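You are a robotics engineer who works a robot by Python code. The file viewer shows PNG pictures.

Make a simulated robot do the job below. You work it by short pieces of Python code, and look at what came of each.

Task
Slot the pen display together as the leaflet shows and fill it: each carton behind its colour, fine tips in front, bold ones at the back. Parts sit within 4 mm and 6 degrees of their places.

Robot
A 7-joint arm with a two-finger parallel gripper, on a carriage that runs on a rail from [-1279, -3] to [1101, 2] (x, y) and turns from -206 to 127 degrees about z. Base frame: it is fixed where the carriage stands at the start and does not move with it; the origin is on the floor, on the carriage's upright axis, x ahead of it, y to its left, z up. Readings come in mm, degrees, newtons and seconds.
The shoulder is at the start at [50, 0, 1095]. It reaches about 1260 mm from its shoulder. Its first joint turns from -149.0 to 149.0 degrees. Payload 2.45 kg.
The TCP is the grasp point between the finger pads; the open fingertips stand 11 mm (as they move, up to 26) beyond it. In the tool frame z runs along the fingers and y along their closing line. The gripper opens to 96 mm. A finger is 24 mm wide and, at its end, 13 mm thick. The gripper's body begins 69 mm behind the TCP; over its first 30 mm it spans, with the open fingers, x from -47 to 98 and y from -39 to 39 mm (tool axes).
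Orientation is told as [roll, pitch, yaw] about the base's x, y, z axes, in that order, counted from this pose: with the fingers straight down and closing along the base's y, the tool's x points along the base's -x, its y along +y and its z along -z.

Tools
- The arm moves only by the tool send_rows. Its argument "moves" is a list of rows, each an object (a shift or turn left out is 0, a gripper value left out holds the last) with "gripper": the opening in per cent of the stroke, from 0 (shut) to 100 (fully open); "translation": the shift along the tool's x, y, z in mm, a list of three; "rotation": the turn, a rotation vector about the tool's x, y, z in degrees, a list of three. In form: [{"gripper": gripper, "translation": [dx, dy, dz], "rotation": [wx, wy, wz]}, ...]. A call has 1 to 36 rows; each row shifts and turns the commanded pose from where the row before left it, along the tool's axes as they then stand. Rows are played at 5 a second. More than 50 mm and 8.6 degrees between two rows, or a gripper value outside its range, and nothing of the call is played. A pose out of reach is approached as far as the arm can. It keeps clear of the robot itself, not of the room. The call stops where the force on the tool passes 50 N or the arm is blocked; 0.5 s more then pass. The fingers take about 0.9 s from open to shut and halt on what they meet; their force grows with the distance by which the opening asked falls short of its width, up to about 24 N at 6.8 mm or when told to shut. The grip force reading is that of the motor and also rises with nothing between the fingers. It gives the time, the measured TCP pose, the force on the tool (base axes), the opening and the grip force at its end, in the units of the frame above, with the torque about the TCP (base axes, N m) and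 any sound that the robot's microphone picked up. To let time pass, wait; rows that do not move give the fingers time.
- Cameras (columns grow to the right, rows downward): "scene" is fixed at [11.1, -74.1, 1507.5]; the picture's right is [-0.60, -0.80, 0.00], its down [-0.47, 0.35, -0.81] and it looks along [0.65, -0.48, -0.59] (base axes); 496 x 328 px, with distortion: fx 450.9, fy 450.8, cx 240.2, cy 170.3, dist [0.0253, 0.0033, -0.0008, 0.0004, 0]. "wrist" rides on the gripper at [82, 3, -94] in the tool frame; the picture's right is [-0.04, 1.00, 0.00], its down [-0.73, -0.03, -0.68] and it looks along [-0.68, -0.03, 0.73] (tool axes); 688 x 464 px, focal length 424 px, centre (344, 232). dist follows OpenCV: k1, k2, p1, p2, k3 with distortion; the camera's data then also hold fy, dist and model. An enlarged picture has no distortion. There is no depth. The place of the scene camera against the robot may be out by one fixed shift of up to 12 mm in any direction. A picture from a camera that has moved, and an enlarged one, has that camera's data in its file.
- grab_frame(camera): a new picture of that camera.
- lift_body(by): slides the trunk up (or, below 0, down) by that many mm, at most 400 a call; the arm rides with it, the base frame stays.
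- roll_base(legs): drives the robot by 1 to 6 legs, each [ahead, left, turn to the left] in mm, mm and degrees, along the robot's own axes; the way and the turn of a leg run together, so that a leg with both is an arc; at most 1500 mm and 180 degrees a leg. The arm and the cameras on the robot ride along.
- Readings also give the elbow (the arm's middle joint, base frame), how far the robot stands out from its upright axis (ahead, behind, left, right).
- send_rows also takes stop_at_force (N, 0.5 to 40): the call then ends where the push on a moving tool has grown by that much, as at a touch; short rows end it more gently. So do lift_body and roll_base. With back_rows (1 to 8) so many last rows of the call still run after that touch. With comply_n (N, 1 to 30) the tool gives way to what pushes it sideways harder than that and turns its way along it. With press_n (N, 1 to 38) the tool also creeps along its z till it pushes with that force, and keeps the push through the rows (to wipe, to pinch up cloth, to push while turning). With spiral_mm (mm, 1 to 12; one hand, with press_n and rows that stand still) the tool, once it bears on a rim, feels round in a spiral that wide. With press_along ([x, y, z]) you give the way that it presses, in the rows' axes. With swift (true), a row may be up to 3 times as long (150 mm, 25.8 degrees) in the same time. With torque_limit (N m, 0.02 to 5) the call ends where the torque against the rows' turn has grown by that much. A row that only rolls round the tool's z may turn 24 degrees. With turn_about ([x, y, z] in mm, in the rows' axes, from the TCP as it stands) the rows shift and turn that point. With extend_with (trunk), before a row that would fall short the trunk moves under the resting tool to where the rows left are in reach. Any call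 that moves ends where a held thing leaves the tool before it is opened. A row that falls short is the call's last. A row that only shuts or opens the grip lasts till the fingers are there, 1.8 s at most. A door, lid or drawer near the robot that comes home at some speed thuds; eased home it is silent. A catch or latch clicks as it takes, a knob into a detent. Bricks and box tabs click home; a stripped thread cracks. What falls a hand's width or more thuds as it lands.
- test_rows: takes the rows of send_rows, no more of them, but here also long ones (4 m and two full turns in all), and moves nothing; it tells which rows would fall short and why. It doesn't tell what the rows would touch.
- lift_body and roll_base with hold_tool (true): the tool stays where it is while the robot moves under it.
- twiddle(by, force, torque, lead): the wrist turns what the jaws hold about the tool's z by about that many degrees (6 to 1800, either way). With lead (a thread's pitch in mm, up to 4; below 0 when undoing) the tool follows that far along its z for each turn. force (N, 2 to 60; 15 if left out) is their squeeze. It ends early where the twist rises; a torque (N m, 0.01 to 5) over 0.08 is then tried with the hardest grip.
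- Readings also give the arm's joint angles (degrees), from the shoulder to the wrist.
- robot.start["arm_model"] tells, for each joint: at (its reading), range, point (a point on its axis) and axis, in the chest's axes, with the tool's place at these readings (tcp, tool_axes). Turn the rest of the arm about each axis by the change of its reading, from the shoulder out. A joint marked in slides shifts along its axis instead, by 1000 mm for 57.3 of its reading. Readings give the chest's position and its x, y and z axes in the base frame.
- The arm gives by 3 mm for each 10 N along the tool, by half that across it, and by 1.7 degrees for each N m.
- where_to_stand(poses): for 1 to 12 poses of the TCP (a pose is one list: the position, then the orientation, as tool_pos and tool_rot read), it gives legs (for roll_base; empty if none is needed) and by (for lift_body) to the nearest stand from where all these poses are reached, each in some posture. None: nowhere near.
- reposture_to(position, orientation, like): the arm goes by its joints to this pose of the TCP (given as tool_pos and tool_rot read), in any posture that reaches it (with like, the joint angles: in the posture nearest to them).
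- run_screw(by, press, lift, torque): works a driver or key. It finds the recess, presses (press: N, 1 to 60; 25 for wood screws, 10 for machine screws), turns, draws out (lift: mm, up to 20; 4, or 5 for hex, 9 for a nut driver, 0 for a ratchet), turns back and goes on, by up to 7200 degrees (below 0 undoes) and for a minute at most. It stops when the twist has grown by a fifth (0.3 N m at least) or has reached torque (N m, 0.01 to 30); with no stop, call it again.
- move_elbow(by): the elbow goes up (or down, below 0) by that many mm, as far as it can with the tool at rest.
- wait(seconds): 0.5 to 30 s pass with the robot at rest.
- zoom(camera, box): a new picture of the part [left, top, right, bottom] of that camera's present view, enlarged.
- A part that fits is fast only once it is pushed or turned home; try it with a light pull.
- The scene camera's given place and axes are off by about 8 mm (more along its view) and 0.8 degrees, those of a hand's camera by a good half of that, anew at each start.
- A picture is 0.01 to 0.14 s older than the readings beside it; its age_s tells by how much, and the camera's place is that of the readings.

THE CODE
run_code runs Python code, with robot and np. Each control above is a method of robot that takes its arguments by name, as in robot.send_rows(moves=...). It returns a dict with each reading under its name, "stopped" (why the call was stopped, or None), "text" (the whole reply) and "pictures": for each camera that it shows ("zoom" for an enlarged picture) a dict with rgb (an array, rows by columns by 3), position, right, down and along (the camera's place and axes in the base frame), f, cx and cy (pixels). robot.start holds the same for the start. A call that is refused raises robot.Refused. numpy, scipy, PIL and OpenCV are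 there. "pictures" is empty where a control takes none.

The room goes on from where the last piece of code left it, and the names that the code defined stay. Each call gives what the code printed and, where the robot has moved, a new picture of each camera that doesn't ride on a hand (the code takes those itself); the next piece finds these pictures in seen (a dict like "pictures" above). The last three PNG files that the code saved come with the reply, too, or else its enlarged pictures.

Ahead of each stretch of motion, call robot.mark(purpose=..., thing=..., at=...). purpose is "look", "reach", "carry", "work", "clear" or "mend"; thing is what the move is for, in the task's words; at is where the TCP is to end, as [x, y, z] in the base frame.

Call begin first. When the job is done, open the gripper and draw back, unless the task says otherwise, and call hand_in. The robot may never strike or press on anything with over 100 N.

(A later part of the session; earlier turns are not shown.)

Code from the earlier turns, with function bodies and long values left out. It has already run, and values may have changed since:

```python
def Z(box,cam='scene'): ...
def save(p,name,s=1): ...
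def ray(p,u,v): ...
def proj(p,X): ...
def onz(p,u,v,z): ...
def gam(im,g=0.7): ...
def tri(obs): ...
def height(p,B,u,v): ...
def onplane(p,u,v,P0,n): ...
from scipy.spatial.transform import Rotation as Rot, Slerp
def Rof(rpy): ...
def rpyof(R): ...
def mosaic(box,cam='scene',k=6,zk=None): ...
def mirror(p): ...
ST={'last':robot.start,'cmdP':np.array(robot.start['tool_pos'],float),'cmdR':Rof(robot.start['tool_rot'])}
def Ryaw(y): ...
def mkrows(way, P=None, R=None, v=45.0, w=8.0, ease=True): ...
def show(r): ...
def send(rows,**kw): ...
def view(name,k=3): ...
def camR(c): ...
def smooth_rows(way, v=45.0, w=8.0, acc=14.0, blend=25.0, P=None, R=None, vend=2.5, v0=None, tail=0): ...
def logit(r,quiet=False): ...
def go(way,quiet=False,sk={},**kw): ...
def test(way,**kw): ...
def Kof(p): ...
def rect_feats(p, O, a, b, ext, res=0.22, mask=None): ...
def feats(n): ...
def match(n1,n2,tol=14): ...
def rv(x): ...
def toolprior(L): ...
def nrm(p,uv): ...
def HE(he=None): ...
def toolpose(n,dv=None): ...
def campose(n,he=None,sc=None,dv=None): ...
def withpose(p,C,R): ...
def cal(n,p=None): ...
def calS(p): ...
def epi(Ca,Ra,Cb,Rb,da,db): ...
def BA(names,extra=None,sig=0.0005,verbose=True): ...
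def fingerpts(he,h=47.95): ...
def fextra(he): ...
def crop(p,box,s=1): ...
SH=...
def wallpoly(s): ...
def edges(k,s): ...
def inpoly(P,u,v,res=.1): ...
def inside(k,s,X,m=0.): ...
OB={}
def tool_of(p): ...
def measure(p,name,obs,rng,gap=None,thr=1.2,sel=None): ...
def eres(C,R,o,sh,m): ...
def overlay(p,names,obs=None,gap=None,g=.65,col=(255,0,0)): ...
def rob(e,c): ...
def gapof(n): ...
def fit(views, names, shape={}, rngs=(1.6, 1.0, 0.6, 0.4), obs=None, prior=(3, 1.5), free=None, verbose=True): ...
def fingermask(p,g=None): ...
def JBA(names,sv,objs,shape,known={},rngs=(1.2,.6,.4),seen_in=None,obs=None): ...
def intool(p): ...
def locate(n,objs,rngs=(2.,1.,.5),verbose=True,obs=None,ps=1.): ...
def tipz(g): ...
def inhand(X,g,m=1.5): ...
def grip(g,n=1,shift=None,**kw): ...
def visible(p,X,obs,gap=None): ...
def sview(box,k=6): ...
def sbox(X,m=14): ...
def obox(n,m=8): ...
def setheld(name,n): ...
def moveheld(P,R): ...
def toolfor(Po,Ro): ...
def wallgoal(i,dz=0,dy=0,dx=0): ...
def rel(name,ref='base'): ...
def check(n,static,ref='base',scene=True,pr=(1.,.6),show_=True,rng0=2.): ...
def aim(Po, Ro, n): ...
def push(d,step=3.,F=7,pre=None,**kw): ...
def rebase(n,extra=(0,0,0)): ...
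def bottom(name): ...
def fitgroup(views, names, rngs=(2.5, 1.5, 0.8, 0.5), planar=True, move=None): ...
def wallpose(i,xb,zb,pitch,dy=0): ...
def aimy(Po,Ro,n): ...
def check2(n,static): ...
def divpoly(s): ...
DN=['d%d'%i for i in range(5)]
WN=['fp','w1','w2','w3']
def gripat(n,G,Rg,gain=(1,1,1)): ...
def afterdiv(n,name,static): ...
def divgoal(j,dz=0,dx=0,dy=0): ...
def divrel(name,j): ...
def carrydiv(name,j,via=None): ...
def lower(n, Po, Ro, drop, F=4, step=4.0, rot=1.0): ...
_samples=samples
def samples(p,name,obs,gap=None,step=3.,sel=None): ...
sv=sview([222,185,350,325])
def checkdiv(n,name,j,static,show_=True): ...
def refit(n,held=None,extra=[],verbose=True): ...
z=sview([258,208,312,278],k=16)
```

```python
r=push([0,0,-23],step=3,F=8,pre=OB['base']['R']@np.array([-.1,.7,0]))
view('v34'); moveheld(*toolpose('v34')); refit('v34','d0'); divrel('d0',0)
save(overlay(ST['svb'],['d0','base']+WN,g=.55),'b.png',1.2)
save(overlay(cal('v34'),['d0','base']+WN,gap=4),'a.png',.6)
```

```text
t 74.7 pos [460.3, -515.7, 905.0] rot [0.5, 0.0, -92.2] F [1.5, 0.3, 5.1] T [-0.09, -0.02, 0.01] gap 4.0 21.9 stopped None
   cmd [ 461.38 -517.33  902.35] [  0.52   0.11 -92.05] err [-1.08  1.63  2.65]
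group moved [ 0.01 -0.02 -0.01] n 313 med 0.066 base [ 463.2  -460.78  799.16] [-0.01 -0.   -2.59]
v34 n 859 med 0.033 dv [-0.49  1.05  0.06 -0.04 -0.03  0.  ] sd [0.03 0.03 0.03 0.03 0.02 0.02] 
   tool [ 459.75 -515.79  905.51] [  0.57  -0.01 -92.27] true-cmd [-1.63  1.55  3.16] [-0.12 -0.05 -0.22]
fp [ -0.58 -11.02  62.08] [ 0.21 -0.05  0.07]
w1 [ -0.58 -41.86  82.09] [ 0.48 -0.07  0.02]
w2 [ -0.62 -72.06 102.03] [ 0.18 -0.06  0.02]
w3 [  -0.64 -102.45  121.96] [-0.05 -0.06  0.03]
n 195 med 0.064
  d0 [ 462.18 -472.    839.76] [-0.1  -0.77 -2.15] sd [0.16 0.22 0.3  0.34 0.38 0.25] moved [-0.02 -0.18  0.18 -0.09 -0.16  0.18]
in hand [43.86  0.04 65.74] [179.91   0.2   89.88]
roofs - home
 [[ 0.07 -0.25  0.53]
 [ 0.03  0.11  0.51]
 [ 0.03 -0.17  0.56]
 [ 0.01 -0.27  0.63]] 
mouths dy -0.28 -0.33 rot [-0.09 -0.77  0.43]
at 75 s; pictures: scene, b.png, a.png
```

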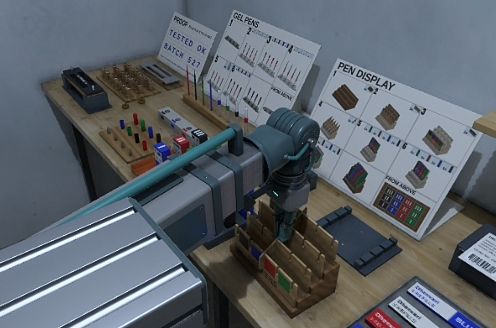

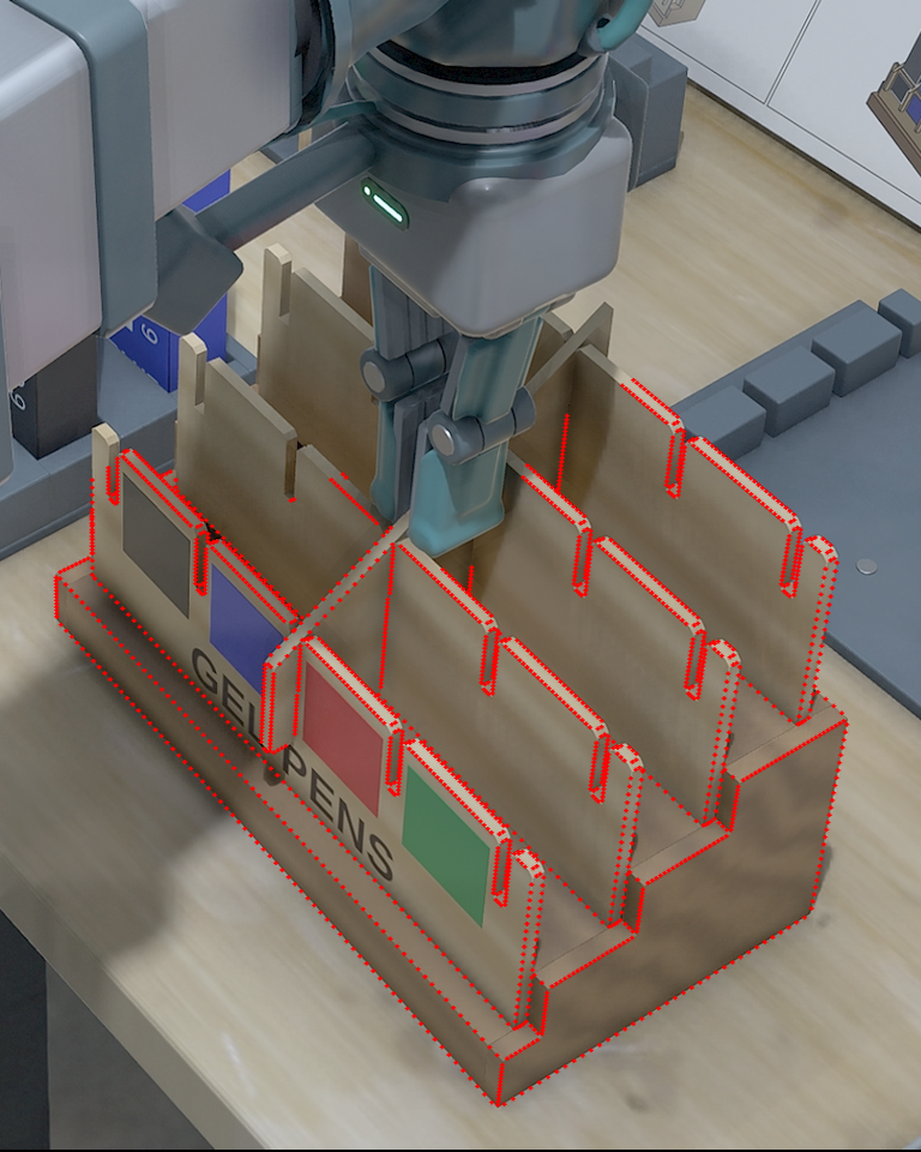

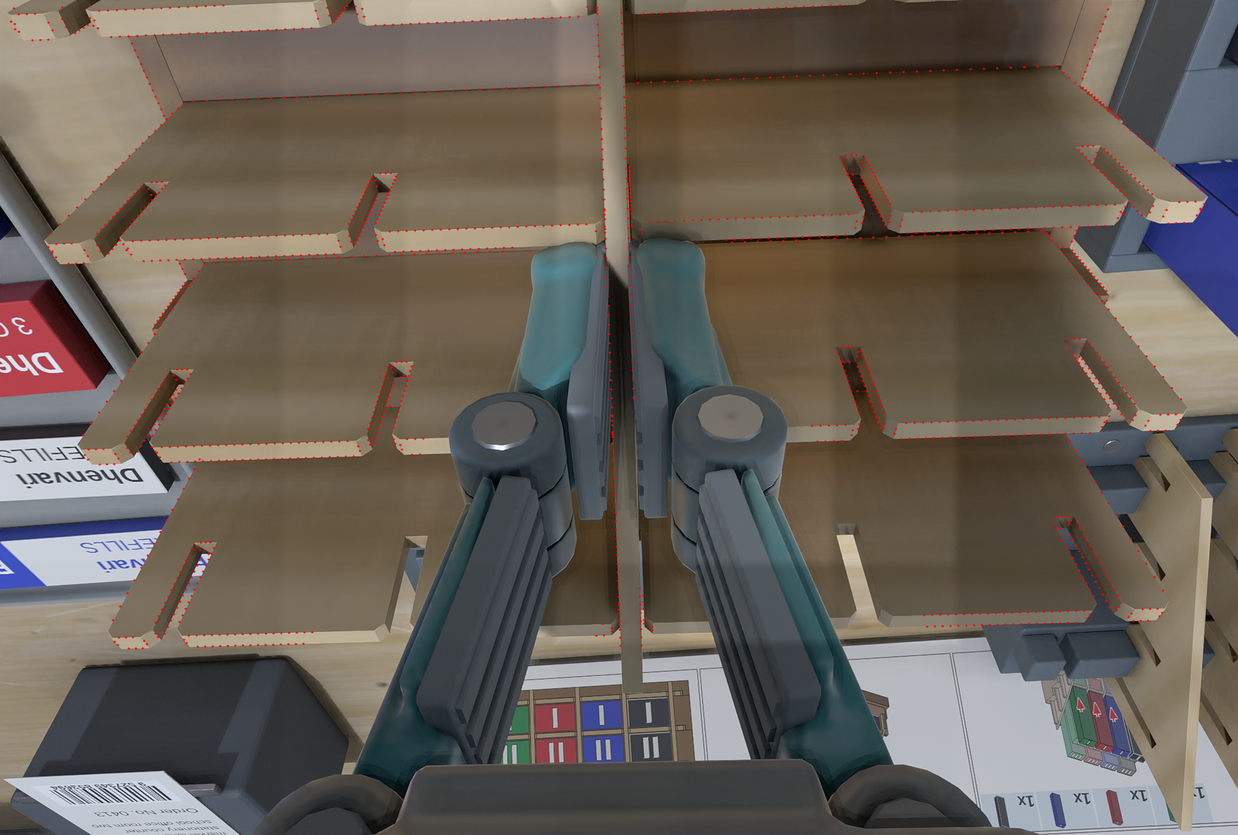

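```python
ST['cmdP']=ST['cmdP']+[-1.3,1.5,-.3]   # book-keeping only: my tracked aim against the measured hand
DG=np.array([0,-44.8,41+25.6])
def nextdiv(name,n):
    robot.mark(purpose='clear',thing='divider',at=[float(ST['cmdP'][0]),float(ST['cmdP'][1]),965.])
    r=send([{'translation':[float(x) for x in ST['cmdR'].T@np.array([0,0,1.5])],'gripper':16.},{'gripper':16.}]); ST['cmdP']=ST['cmdP']+[0,0,1.5]; logit(r)
    G=OB[name]['P']+DG; P0=ST['cmdP']
    robot.mark(purpose='reach',thing='next divider',at=[float(x) for x in G])
    way=[([P0[0],P0[1],978],None,17,24),([G[0],G[1],972],Ryaw(-89.75)),([G[0],G[1],905],None,None,30),(G,None,None,12)]
    test(way,blend=22); r=go(way,blend=22,tail=1)
    left=[d for d in DN if d>=name]
    view(n); locate(n,left,rngs=(3,1.5,.6))
    P,R=toolpose(n); print('divider in tool',R.T@(OB[name]['P']-P))
    save(overlay(cal(n),left,gap=gapof(n)),'a.png',0.5)
    sv=sview([222,165,350,325]); ST['svb']=sv
    fitgroup([(sv,None)],['base'],rngs=(1.,.5),move=WN+PL)
    for w in WN: OB[w]['P']=OB['base']['P']+OB['base']['R']@[-.5,-11.05-30.42*WN.index(w),62.03+20*WN.index(w)]; OB[w]['R']=OB['base']['R'].copy()
    fit([(sv,None)],WN,prior=(.4,.5,.1,.5,.05,.1),rngs=(1.,.5),verbose=False)
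    fit([(sv,None)],PL,prior=(.3,.5,.8,.4,.5,.2),rngs=(1.,.5),verbose=False)
    for w in WN+PL: print(w,*rel(w))
    save(overlay(sv,['base']+WN+PL,g=.55),'b.png',1.1)
PL=['d0']
nextdiv('d1','v35')
```

```text
t 75.5 pos [460.4, -515.8, 904.3] rot [0.5, 0.0, -92.2] F [0.0, -0.1, -1.0] T [-0.02, -0.03, 0.0] gap 15.0 0.2 stopped None
   cmd [ 460.08 -515.83  903.55] [  0.52   0.11 -92.05] err [0.32 0.03 0.75]
17 every row is in reach
t 79.6 pos [662.8, -718.8, 873.7] rot [-0.1, 0.2, -89.9] F [-0.2, 1.0, 0.6] T [0.01, 0.0, -0.03] gap 15.8 0.1 stopped None
   cmd [ 662.26 -718.97  871.44] [  0.     0.   -89.75] err [0.54 0.17 2.26]
v35 n 490 med 0.032 dv [-0.69  0.14 -1.26  0.05 -0.09 -0.1 ] sd [0.03 0.1  0.1  0.06 0.04 0.03] 
   tool [ 661.92 -719.42  873.12] [ -0.01   0.24 -90.05] true-cmd [-0.34 -0.45  1.68] [ 0.24  0.01 -0.3 ]
divider in tool [44.97  0.31 68.47]
group moved [-0.02  0.01 -0.  ] n 330 med 0.075 base [ 463.19 -460.77  799.16] [-0.01 -0.   -2.59]
fp [ -0.5  -11.03  62.03] [0.09 0.   0.06]
w1 [ -0.54 -41.66  82.03] [0.4  0.01 0.  ]
w2 [ -0.63 -71.72 102.02] [ 0.08  0.   -0.  ]
w3 [  -0.68 -102.2   122.02] [-0.1  -0.01 -0.01]
d0 [ -0.5  -11.26  40.55] [-0.05 -0.7   0.44]
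at 80 s; pictures: scene, a.png, b.png
```

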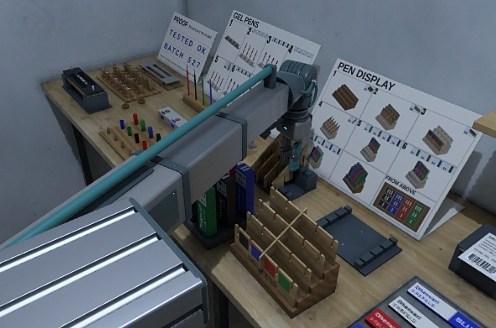

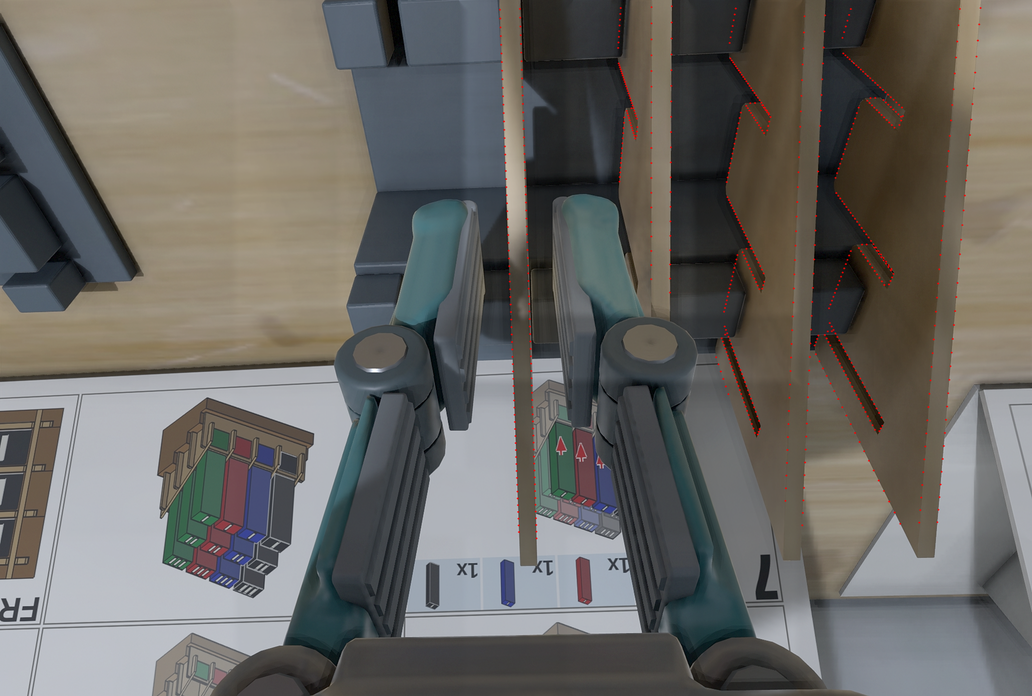

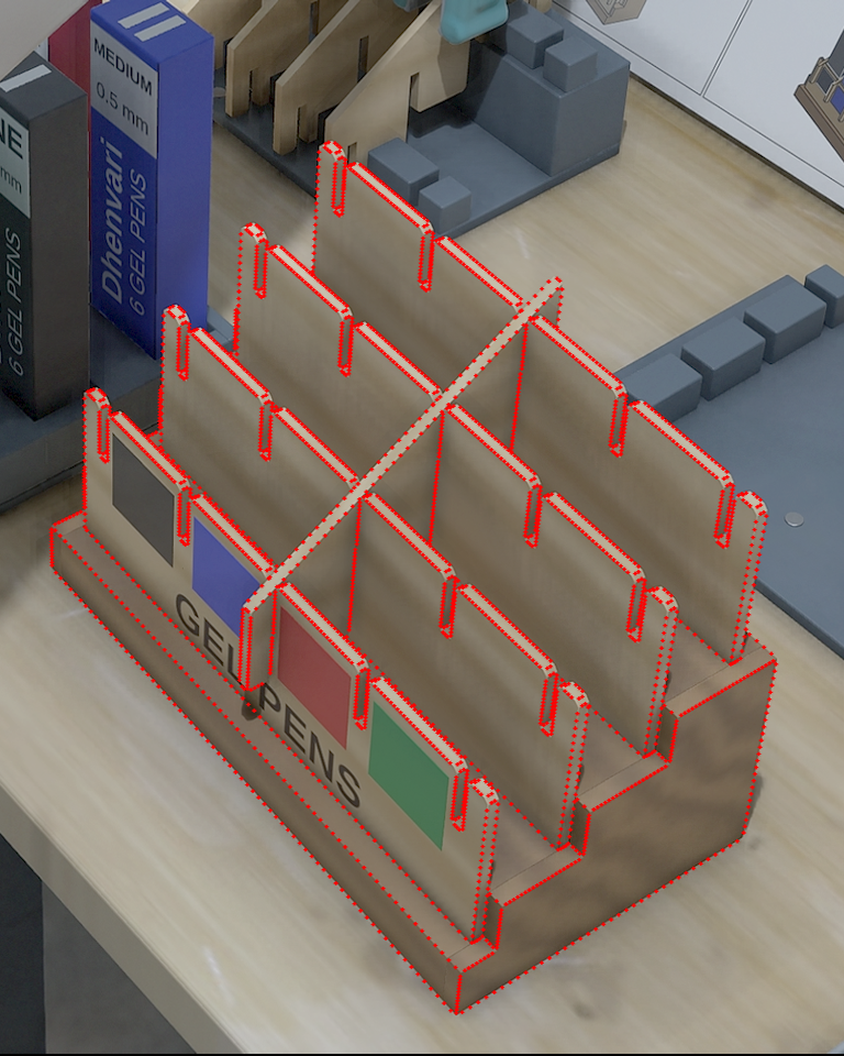

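```python
def divgoal(j,dz=0,dx=0,dy=0):
    b=OB['base']; return b['P']+b['R']@np.array([-.56+j*SH['wall']['sp']+dx,-10.95+dy,40.5+dz]),b['R']
def divrel(name,j):
    o,b=OB[name],OB['base']; s=SH['div']
    X=np.array([[0,-i*s['p'],i*s['h']] for i in range(4)]+[[0,0,-20],[0,-3*s['p'],20]])@o['R'].T+o['P']; X=(X-b['P'])@b['R']
    W=np.array([(OB[n]['P']+OB[n]['R']@[j*SH['wall']['sp'],0,-21.5]-b['P'])@b['R'] for n in WN])
    D=X[:4]-W; print('roofs-home dx',D[:,0],'dy',D[:,1],'dz',D[:,2],'| mouths dx',(X[4:,0]-W[[0,3],0]),'dy',(X[4:,1]-W[[0,3],1]),'rot',rel(name)[1]); return D
def gripdiv(name,n0,n1):
    P,R=toolpose(n0); d=(OB[name]['P']+DG-P)*.85; ST['cmdP']=ST['cmdP']+d
    rows=([{'translation':[float(x) for x in ST['cmdR'].T@d]}] if np.linalg.norm(d)>.4 else [])+[{'gripper':0.}]
    if len(rows)==1: ST['cmdP']=ST['cmdP']-d
    r=send(rows); logit(r)
    left=[d for d in DN if d>name]; view(n1)
    if left: locate(n1,left,rngs=(2,1,.5))
    sv=sview(obox(name,6)); fit([(cal(n1),gapof(n1)),(sv,None)],[name],prior=(.7,.5),rngs=(1.2,.7,.4)); setheld(name,n1)
    save(overlay(sv,[name]),'c.png',1.2)
    return r
r=gripdiv('d1','v35','v36')
assert 3<r['finger_gap']<5
nm,t,M=ST['held']; e=Rot.from_matrix(M).as_euler('xyz',degrees=True); ST['held']=(nm,np.array([t[0],0,t[2]]),Rot.from_euler('xyz',[e[0],0.1,90.05],degrees=True).as_matrix())
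def carrydiv(name,j,n):
    Pg,Rg=toolfor(*divgoal(j,dz=66)); P0=ST['cmdP']
    robot.mark(purpose='carry',thing='divider',at=[float(x) for x in toolfor(*divgoal(j))[0]])
    way=[([P0[0],P0[1],P0[2]+50],None,None,16),([P0[0]-12,P0[1]+5,1005],None),([(Pg[0]*2+P0[0])/3,Pg[1]-95,1030],Rg),([Pg[0],Pg[1],1024],Rg),(Pg,Rg,None,16)]
    test(way,blend=25); r=go(way,blend=25,tail=1)
    check(n,['base']+WN+PL,rng0=2.5); return divrel(name,j)
carrydiv('d1',2,'v37')
```

```text
t 80.4 pos [662.8, -719.4, 872.7] rot [-0.1, 0.2, -89.9] F [-0.6, 0.1, 1.8] T [0.03, 0.01, -0.01] gap 3.8 21.8 stopped None
   cmd [ 662.55 -718.58  870.  ] [  0.     0.   -89.75] err [ 0.25 -0.82  2.7 ]
v36 n 389 med 0.027 dv [-0.57 -0.49 -0.81  0.02 -0.   -0.07] sd [0.05 0.12 0.11 0.07 0.05 0.04] 
   tool [ 661.98 -719.55  871.82] [  0.01   0.27 -90.01] true-cmd [-0.57 -0.97  1.82] [ 0.27 -0.01 -0.26]
n 260 med 0.027
  d1 [ 662.   -673.98  804.79] [ 0.06 -0.2   0.04] sd [0.1  0.16 0.21 0.19 0.21 0.14] moved [-0.27  0.19 -0.05  0.06 -0.2   0.07]
in hand [45.26  0.   67.25] [179.8    0.19  89.96]
16 every row is in reach
t 84.1 pos [550.9, -521.9, 973.1] rot [-0.3, 0.3, -92.6] F [-0.4, -0.2, -0.9] T [0.0, 0.0, 0.01] gap 3.8 21.9 stopped None
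   cmd [ 548.93 -521.13  972.76] [ -0.09   0.2  -92.54] err [ 1.97 -0.77  0.34]
v37 n 661 med 0.039 dv [-0.28  0.22  0.57 -0.09 -0.04 -0.09] sd [0.08 0.08 0.08 0.04 0.04 0.03] 
   tool [ 550.69 -521.3   973.25] [ -0.27   0.22 -92.7 ] true-cmd [ 1.75 -0.17  0.49] [ 0.03  0.17 -0.16]
n 301 med 0.029
  d1 [ 552.6  -475.94  906.96] [ 0.1   0.07 -2.68] sd [0.1  0.12 0.2  0.15 0.2  0.13] moved [ 0.08 -0.12  0.79  0.08 -0.1   0.07]
in hand [45.15  0.08 66.46] [179.88   0.19  89.98]
rel [ 90.01 -11.13 107.8 ] [ 0.11  0.08 -0.09]
roofs-home dx [1.71 1.74 1.8  1.83] dy [-0.23 -0.18 -0.53 -0.53] dz [67.26 67.17 67.07 66.94] | mouths dx [1.68 1.77] dy [-0.19 -0.45] rot [ 0.11  0.08 -0.09]
at 84 s; pictures: scene, c.png, a.png, b.png
```

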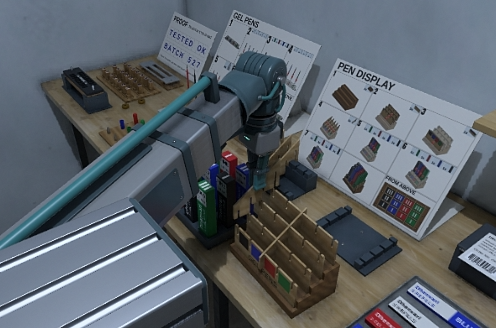

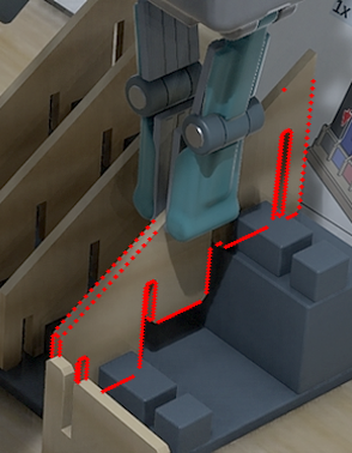

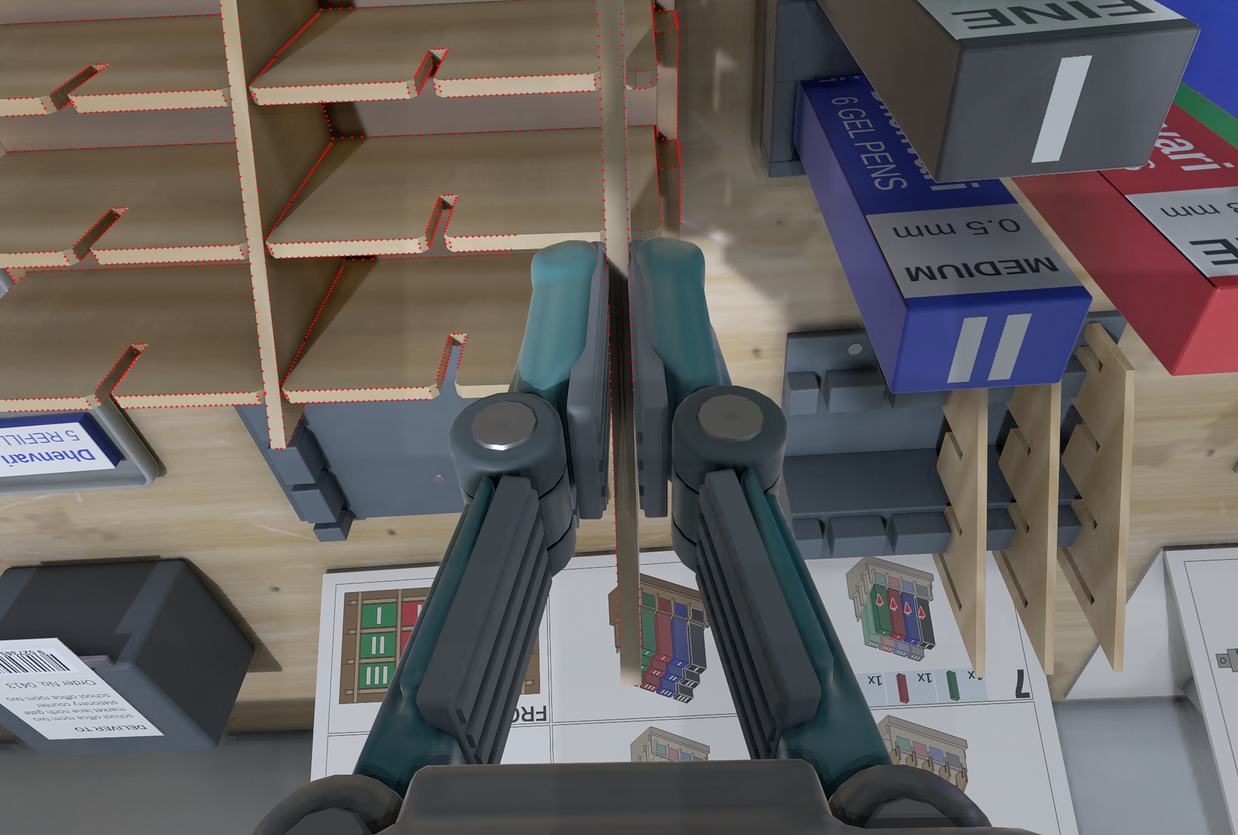

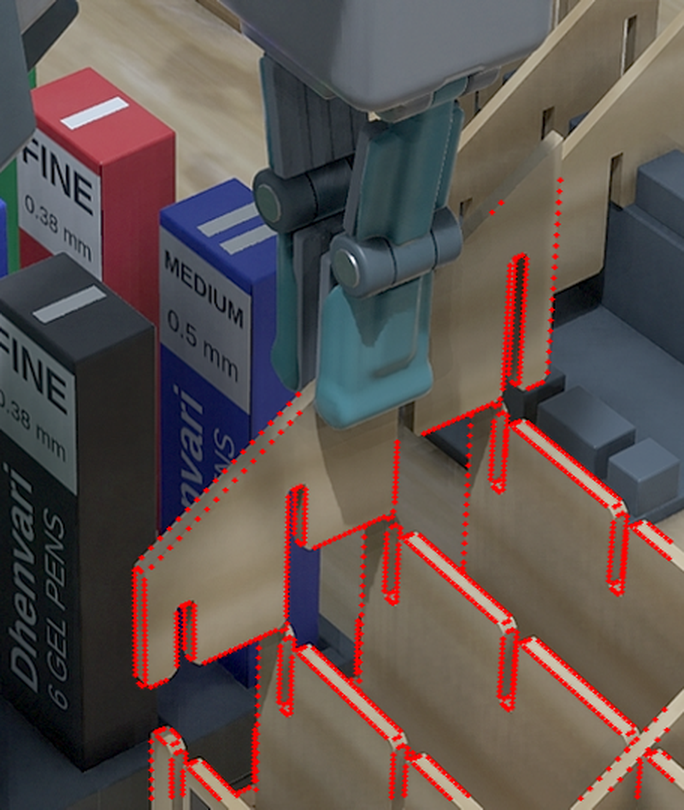

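```python
def lower2(D,drop,F=5,step=4.,gain=1.):
    c=OB['base']['R']@np.array([-D[:,0].mean(),-D[:,1].mean(),0])*gain
    R=ST['cmdR']; first=min(2.,drop); rows=[{'translation':[float(x) for x in R.T@(c+[0,0,-first])]}]
    m=int(np.ceil((drop-first)/step)); rows+=[{'translation':[float(x) for x in R.T@np.array([0,0,-(drop-first)/m])]} for _ in range(m)]
    r=send(rows,stop_at_force=F); ST['cmdP']=ST['cmdP']+c-[0,0,drop]
    if r['stopped']:
        cm=robot.grab_frame(camera='wrist')['pictures']['wrist']; P1,_,P2,_=toolprior({'r':r,'cam':cm}); ST['cmdP'][2]=(P1[2]+P2[2])/2
    logit(r); return r
D=divrel('d1',2); r=lower2(D,D[:,2].mean()-45)
check('v38',['base']+WN+PL,rng0=2,show_=False); D=divrel('d1',2); save(overlay(ST['sv'],['d1']+WN),'b.png')
```

```text
roofs-home dx [1.71 1.74 1.8  1.83] dy [-0.23 -0.18 -0.53 -0.53] dz [67.26 67.17 67.07 66.94] | mouths dx [1.68 1.77] dy [-0.19 -0.45] rot [ 0.11  0.08 -0.09]
t 86.0 pos [547.9, -523.2, 952.3] rot [-0.3, 0.3, -92.6] F [-0.5, 0.5, -0.4] T [0.01, 0.01, -0.03] gap 3.8 21.6 stopped None
   cmd [ 547.18 -520.68  950.65] [ -0.09   0.2  -92.54] err [ 0.72 -2.52  1.65]
v38 n 600 med 0.084 dv [-0.29  1.53 -0.17 -0.26 -0.01 -0.05] sd [0.07 0.09 0.08 0.06 0.04 0.03] 
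   tool [ 548.4  -521.32  951.76] [ -0.28   0.09 -92.74] true-cmd [ 1.22 -0.64  1.11] [-0.1  0.2 -0.2]
n 280 med 0.028
  d1 [ 550.28 -476.37  885.42] [ 0.03  0.12 -2.73] sd [0.1  0.12 0.2  0.16 0.22 0.15] moved [-0.03 -0.26  0.05  0.06  0.02 -0.02]
in hand [44.89  0.06 66.41] [179.94   0.17  89.99]
rel [ 87.71 -11.67  86.25] [ 0.03  0.12 -0.14]
roofs-home dx [-0.59 -0.57 -0.52 -0.51] dy [-0.77 -0.69 -1.02 -0.99] dz [45.72 45.67 45.6  45.51] | mouths dx [-0.64 -0.59] dy [-0.76 -0.97] rot [ 0.03  0.12 -0.14]
at 86 s; pictures: scene, b.png
```

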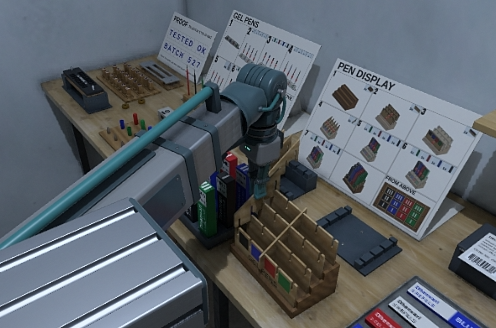

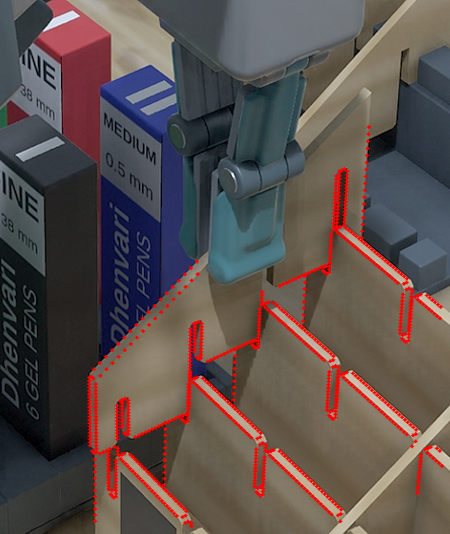

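```python
def home(name,j,n,D,F=8,gain=(.8,.9)):
    c=OB['base']['R']@np.array([-D[:,0].mean()*gain[0],-D[:,1].mean()*gain[1],0])
    r=push([0,0,-(D[:,2].mean()+2.2)],step=3.5,F=F,pre=c)
    view(n); moveheld(*toolpose(n)); refit(n,name,extra=PL,verbose=False); D=divrel(name,j)
    save(overlay(ST['svb'],[name,'base']+WN+PL,g=.55),'b.png',1.); return D
D=home('d1',2,'v39',D)
```

```text
t 88.6 pos [549.1, -521.1, 926.4] rot [-0.2, 0.2, -92.6] F [0.4, -0.5, -0.1] T [0.02, 0.02, 0.01] gap 3.8 21.6 stopped stopped in row 11: the force on the tool changed by as much as was asked; the commanded pose now lies on the row's line, as far along as the tool got
   cmd [ 547.66 -519.92  926.59] [ -0.09   0.2  -92.54] err [ 1.44 -1.18 -0.19]
group moved [-0.03  0.02  0.01] n 303 med 0.063 base [ 463.15 -460.75  799.16] [-0.01 -0.   -2.58]
v39 n 517 med 0.037 dv [-0.77  0.32 -0.31 -0.02 -0.01 -0.06] sd [0.06 0.07 0.09 0.04 0.05 0.03] 
   tool [ 549.   -520.88  926.27] [ -0.18   0.19 -92.68] true-cmd [ 1.34 -0.96 -0.31] [ 0.    0.09 -0.15]
n 217 med 0.046
  d1 [ 550.9  -475.53  859.14] [ 0.1  -0.01 -2.58] sd [0.13 0.15 0.25 0.21 0.29 0.19] moved [-0.05  0.28 -0.88 -0.04 -0.02  0.1 ]
in hand [45.16 -0.   67.29] [179.9    0.19  89.89]
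roofs-home dx [ 0.03 -0.28 -0.2   0.03] dy [ 0.08  0.   -0.02 -0.32] dz [19.46 19.51 19.5  19.12] | mouths dx [0.03 0.03] dy [ 0.12 -0.25] rot [ 0.1 -0.  -0. ]
at 89 s; pictures: scene, b.png
```

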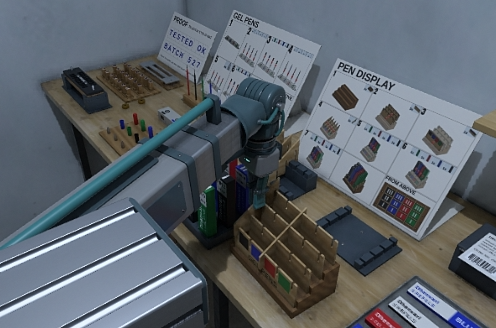

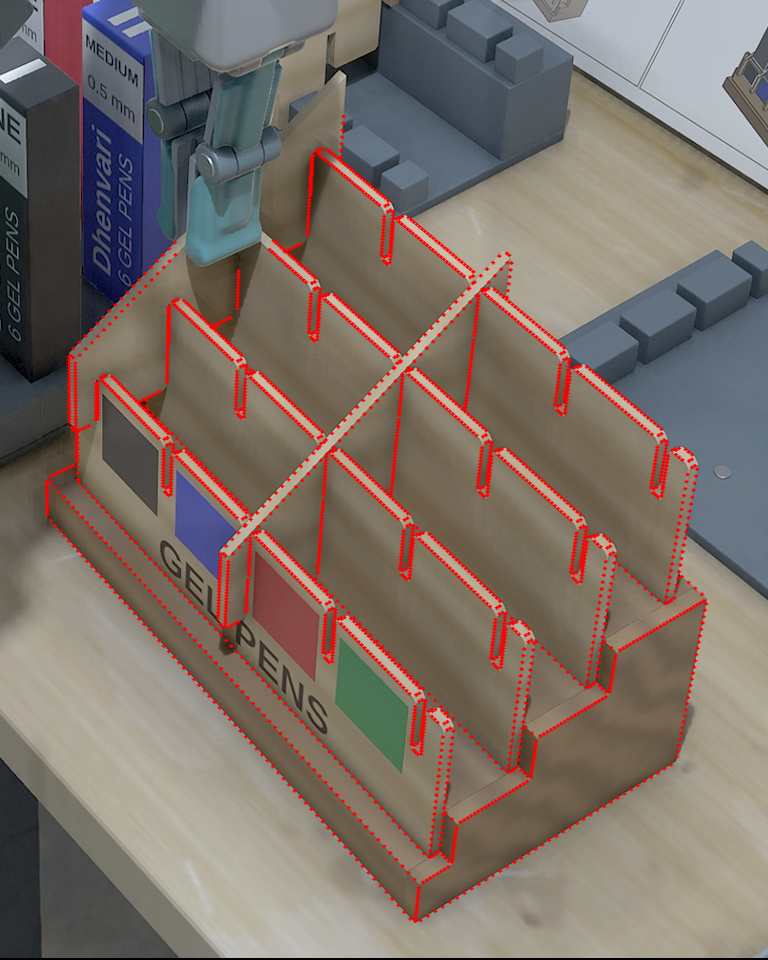

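```python
D=home('d1',2,'v40',D*[0,0,1])
```

```text
t 90.4 pos [548.3, -520.0, 906.4] rot [0.0, 0.3, -92.4] F [3.7, -0.8, 5.4] T [-0.05, -0.1, -0.02] gap 3.8 21.6 stopped None
   cmd [ 547.66 -519.92  904.99] [ -0.09   0.2  -92.54] err [ 0.64 -0.08  1.41]
group moved [-0.31  0.03  0.01] n 300 med 0.056 base [ 462.83 -460.72  799.16] [-0.01 -0.   -2.56]
v40 n 478 med 0.04 dv [-0.26  0.2  -0.12 -0.02 -0.06 -0.13] sd [0.04 0.06 0.08 0.04 0.05 0.04] 
   tool [ 548.38 -520.41  906.51] [  0.01   0.18 -92.62] true-cmd [ 0.72 -0.49  1.52] [-0.02 -0.1  -0.08]
n 197 med 0.056
  d1 [ 550.53 -475.2   839.65] [-0.03 -0.36 -2.38] sd [0.18 0.19 0.29 0.29 0.43 0.28] moved [ 0.07 -0.12  0.29 -0.13 -0.15  0.14]
in hand [45.05  0.07 67.  ] [179.78   0.35  89.76]
roofs-home dx [-0.09 -0.15 -0.1  -0.14] dy [ 0.07  0.13  0.16 -0.22] dz [-0.05  0.07  0.09 -0.09] | mouths dx [0.04 0.11] dy [ 0.06 -0.24] rot [-0.03 -0.36  0.19]
at 90 s; pictures: scene, b.png
```

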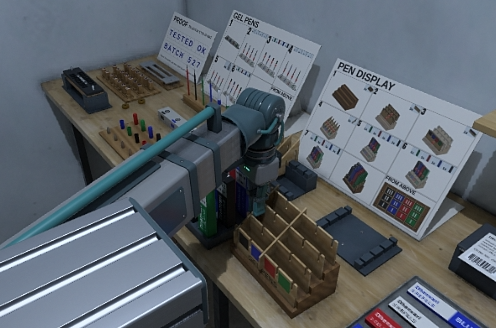

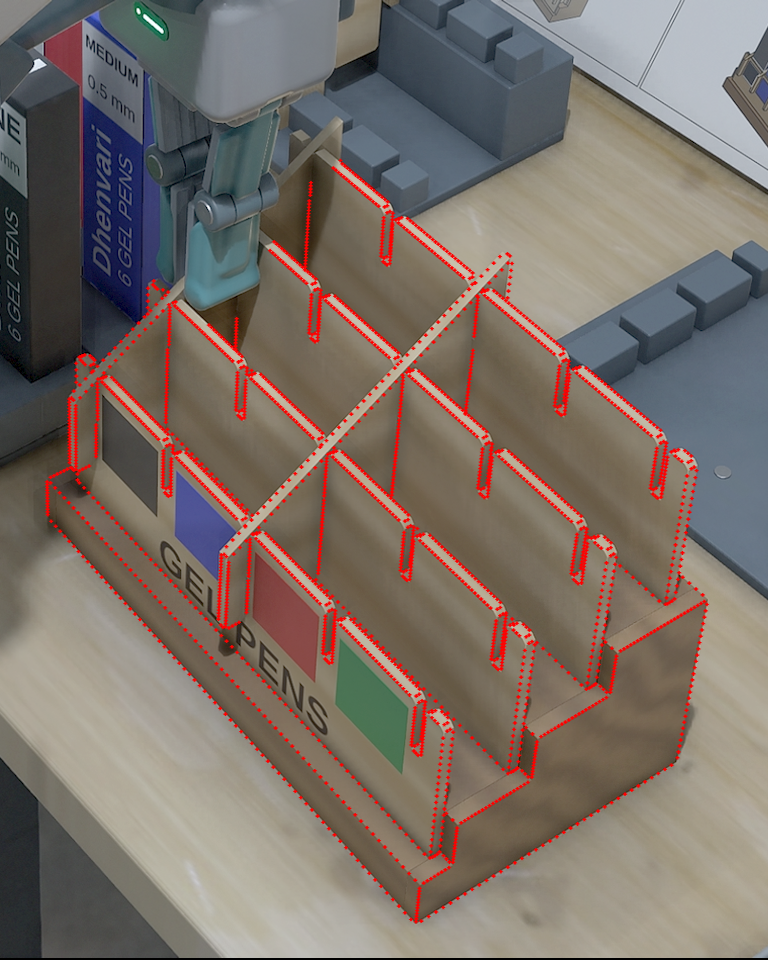

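```python
PL=['d0','d1']
nextdiv('d2','v41')
```

```text
t 91.1 pos [547.9, -522.3, 905.3] rot [0.0, 0.3, -92.4] F [0.2, 0.3, 0.6] T [-0.03, 0.0, 0.0] gap 15.0 0.0 stopped None
   cmd [ 547.66 -519.92  906.49] [ -0.09   0.2  -92.54] err [ 0.24 -2.38 -1.19]
16 every row is in reach
t 94.8 pos [690.7, -720.8, 870.7] rot [0.2, 0.0, -90.1] F [-1.0, 0.0, 0.0] T [-0.01, 0.0, 0.0] gap 15.9 0.0 stopped None
   cmd [ 692.22 -718.92  871.45] [  0.     0.   -89.75] err [-1.52 -1.88 -0.75]
v41 n 327 med 0.035 dv [ 0.2   0.54 -0.76  0.04 -0.05 -0.06] sd [0.03 0.11 0.13 0.07 0.05 0.04] 
   tool [ 691.43 -721.02  870.36] [  0.21   0.06 -90.09] true-cmd [-0.79 -2.1  -1.1 ] [ 0.06 -0.21 -0.34]
divider in tool [46.83  0.47 65.56]
group moved [ 0.   -0.01 -0.01] n 293 med 0.061 base [ 462.84 -460.73  799.16] [-0.01 -0.   -2.57]
fp [ -0.48 -10.87  62.03] [-0.03  0.    0.05]
w1 [ -0.54 -41.19  82.02] [ 0.06  0.   -0.01]
w2 [ -0.62 -71.59 102.01] [ 0.11  0.   -0.03]
w3 [  -0.69 -102.12  122.01] [-0.13 -0.01  0.  ]
d0 [ -0.32 -10.75  40.71] [-0.05 -0.55  0.4 ]
d1 [ 88.27 -10.62  40.45] [ 0.03 -0.37  0.27]
at 95 s; pictures: scene, a.png, b.png
```

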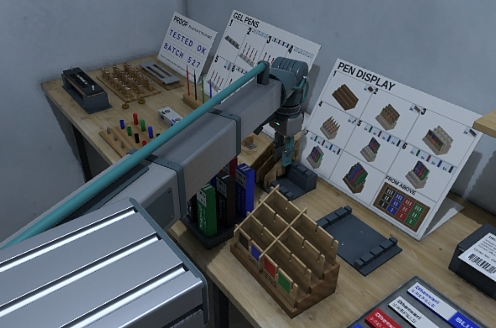

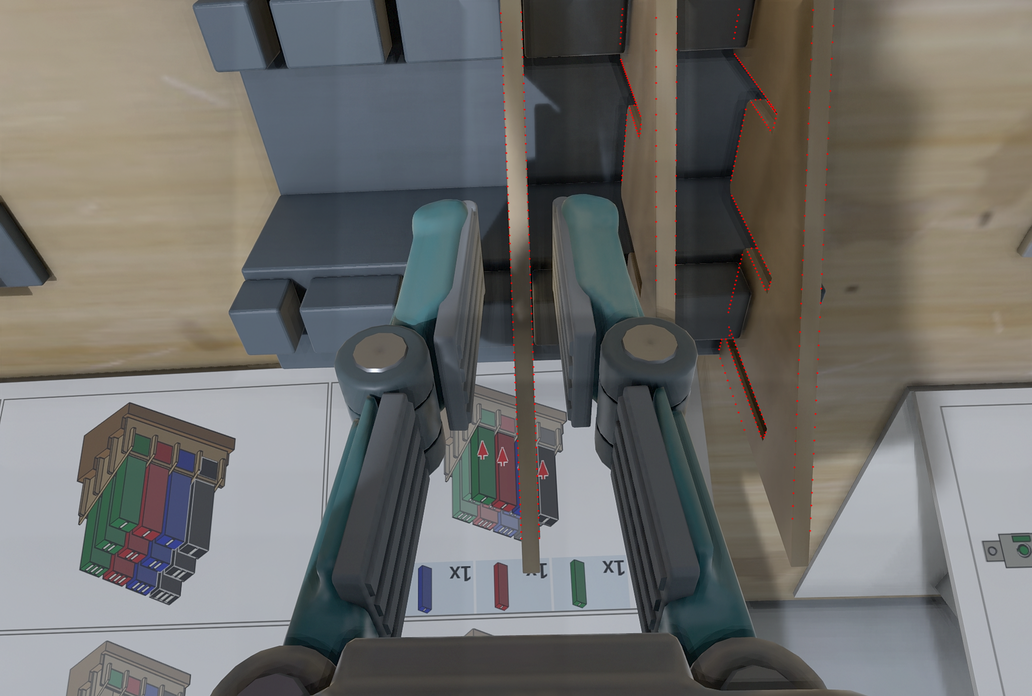

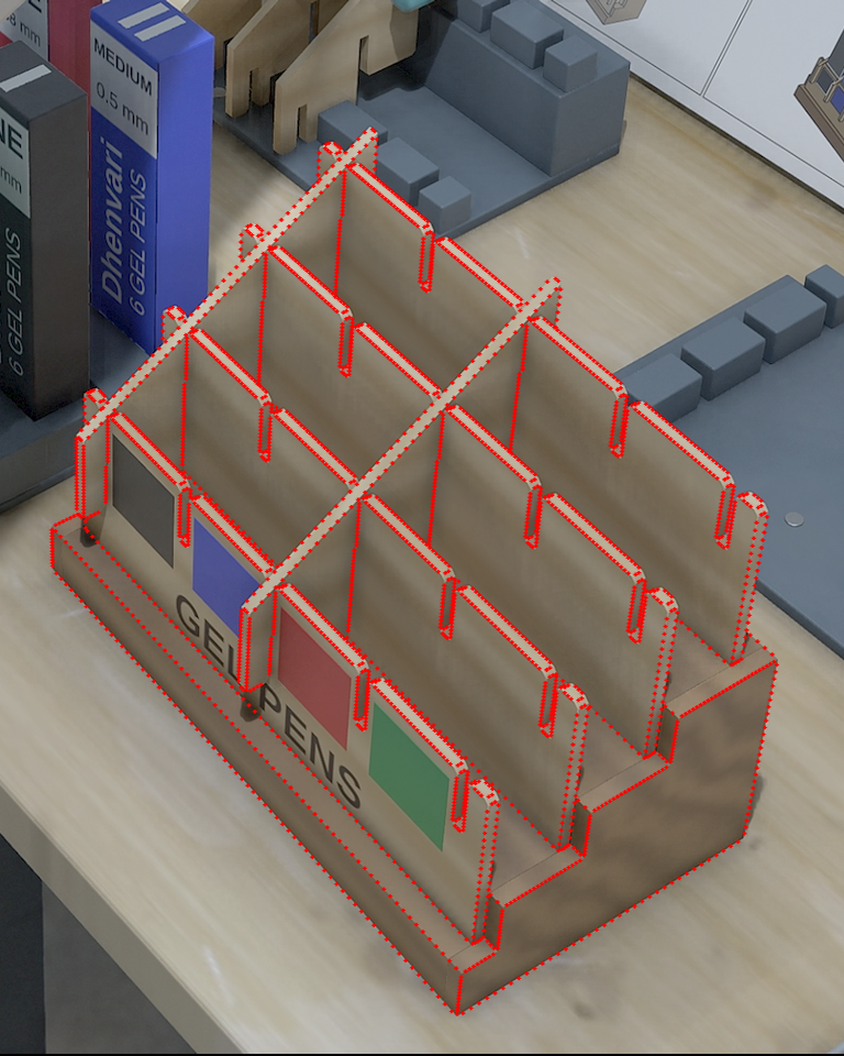

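```python
def pickcarry(name,j,n0,n1,n2):
    r=gripdiv(name,n0,n1); assert 3<r['finger_gap']<5
    nm,t,M=ST['held']; assert 43<t[0]<46.3,t
    e=Rot.from_matrix(M).as_euler('xyz',degrees=True); ST['held']=(nm,np.array([t[0],0,t[2]-.3]),Rot.from_euler('xyz',[e[0],0.15,90.0],degrees=True).as_matrix())
    return carrydiv(name,j,n2)
D=pickcarry('d2',1,'v41','v42','v43')
```

```text
t 95.7 pos [692.6, -719.2, 871.9] rot [0.2, 0.0, -90.1] F [-0.4, -0.3, -0.3] T [0.01, 0.01, -0.02] gap 3.7 21.8 stopped None
   cmd [ 692.9  -717.14  872.38] [  0.     0.   -89.75] err [-0.3  -2.06 -0.48]
v42 n 227 med 0.026 dv [-0.52  0.85 -0.23  0.03 -0.02 -0.03] sd [0.07 0.15 0.17 0.07 0.05 0.04] 
   tool [ 691.81 -718.71  871.18] [  0.23   0.05 -90.1 ] true-cmd [-1.08 -1.57 -1.2 ] [ 0.05 -0.23 -0.35]
n 282 med 0.037
  d2 [ 692.26 -673.81  804.99] [ 0.01 -0.51 -0.11] sd [0.11 0.14 0.21 0.18 0.22 0.14] moved [ 0.03  0.32  0.14 -0.01 -0.51 -0.11]
in hand [44.84  0.1  66.23] [179.96   0.28  90.01]
17 every row is in reach
t 99.6 pos [503.9, -519.4, 969.6] rot [0.1, 0.0, -92.4] F [0.6, -0.5, 0.2] T [0.02, 0.01, 0.02] gap 3.7 21.9 stopped None
   cmd [ 504.29 -518.47  971.57] [ -0.15   0.04 -92.57] err [-0.39 -0.93 -1.97]
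v43 n 875 med 0.045 dv [-0.42  1.51  0.15 -0.04 -0.1  -0.12] sd [0.06 0.06 0.05 0.03 0.03 0.02] 
   tool [ 503.59 -517.88  969.78] [  0.18  -0.02 -92.5 ] true-cmd [-0.7   0.59 -1.79] [-0.07 -0.32  0.07]
n 287 med 0.032
  d2 [ 505.87 -473.29  903.49] [ 0.   -0.45 -2.48] sd [0.1  0.12 0.21 0.17 0.2  0.13] moved [ 0.12 -0.18 -0.34  0.06 -0.12  0.02]
in hand [44.66  0.12 66.27] [-179.98    0.27   89.98]
rel [ 43.56 -10.63 104.33] [ 0.01 -0.44  0.09]
roofs-home dx [-0.36 -0.41 -0.44 -0.48] dy [ 0.21  0.03 -0.09 -0.01] dz [63.8  63.76 63.71 63.64] | mouths dx [-0.21 -0.17] dy [ 0.21 -0.01] rot [ 0.01 -0.44  0.09]
at 100 s; pictures: scene, c.png, a.png, b.png
```

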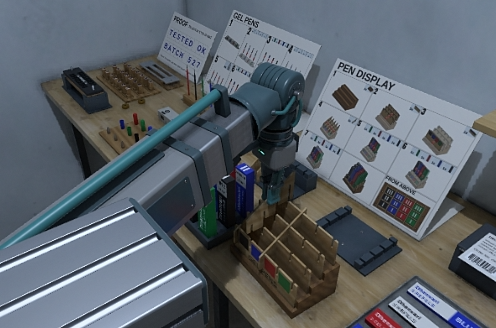

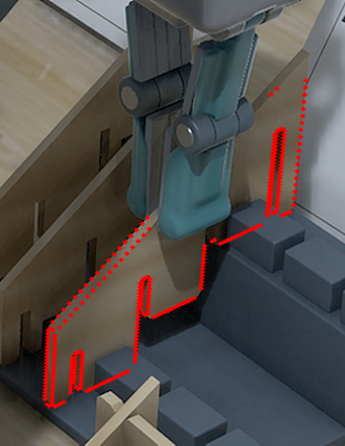

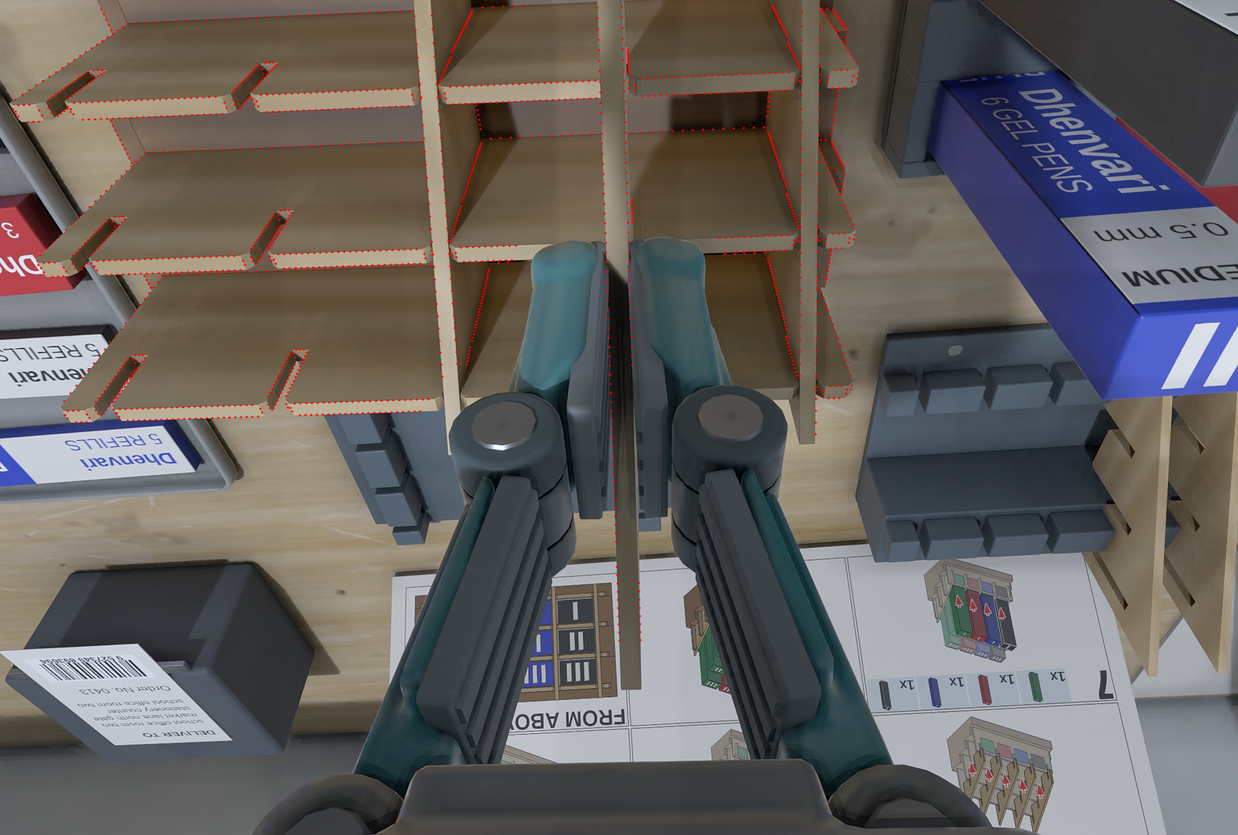

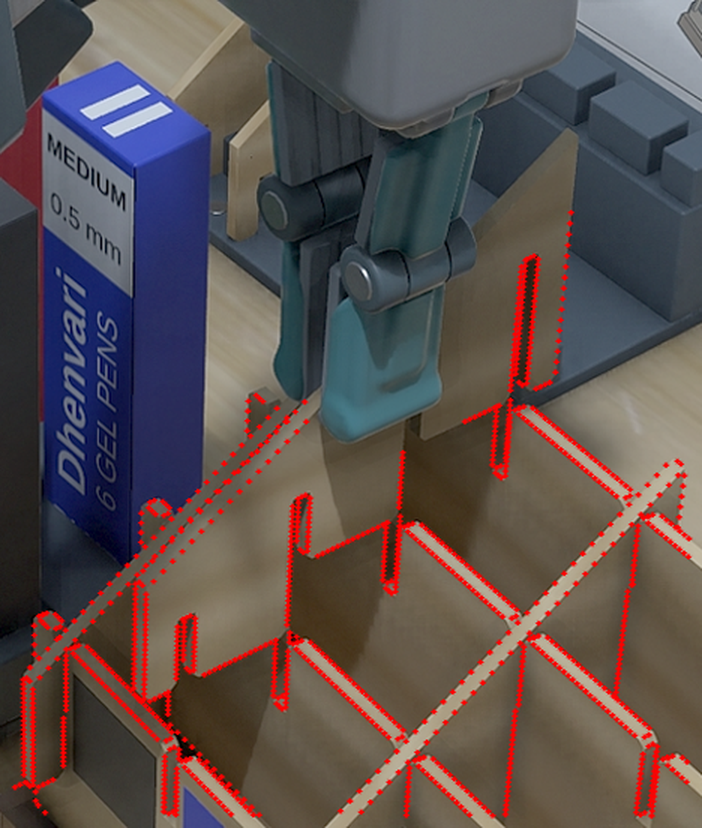

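```python
r=lower2(D+[-.4,-.5,0],D[:,2].mean()-26,F=6)
view('v44'); moveheld(*toolpose('v44')); refit('v44','d2',extra=PL,verbose=True); D=divrel('d2',1)
save(overlay(ST['svb'],['d2','base']+WN+PL,g=.55),'b.png',.8)
```

```text
t 102.2 pos [507.2, -519.5, 932.7] rot [0.1, 0.0, -92.4] F [-0.5, -0.2, -0.2] T [0.0, 0.02, 0.02] gap 3.7 22.3 stopped None
   cmd [ 505.13 -518.04  933.84] [ -0.15   0.04 -92.57] err [ 2.07 -1.46 -1.14]
group moved [ 0.   -0.02 -0.01] n 295 med 0.06 base [ 462.86 -460.76  799.16] [-0.01 -0.   -2.59]
v44 n 577 med 0.07 dv [-0.85  0.55 -0.39  0.22 -0.03 -0.03] sd [0.06 0.07 0.08 0.04 0.04 0.03] 
   tool [ 506.04 -519.3   931.3 ] [  0.13   0.23 -92.42] true-cmd [ 0.91 -1.26 -2.54] [ 0.18 -0.29  0.15]
fp [ -0.48 -10.95  62.03] [ 0.03 -0.01  0.08]
w1 [ -0.29 -41.63  81.78] [0.29 0.04 0.01]
w2 [ -0.59 -71.58 102.  ] [0.36 0.05 0.1 ]
w3 [  -0.54 -102.11  121.85] [-0.46 -0.08  0.01]
n 221 med 0.042
  d2 [ 508.39 -474.19  865.59] [ 0.04 -0.31 -2.57] sd [0.13 0.15 0.24 0.21 0.25 0.17] moved [ 0.17  0.23  0.38 -0.21  0.1  -0.17]
in hand [44.9   0.28 65.89] [179.81   0.18  90.14]
roofs-home dx [2.17 1.91 2.11 1.91] dy [-0.5  -0.39 -1.07 -0.69] dz [25.88 26.11 25.81 25.79] | mouths dx [2.28 2.13] dy [-0.49 -0.66] rot [ 0.04 -0.31  0.02]
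at 102 s; pictures: scene, b.png
```

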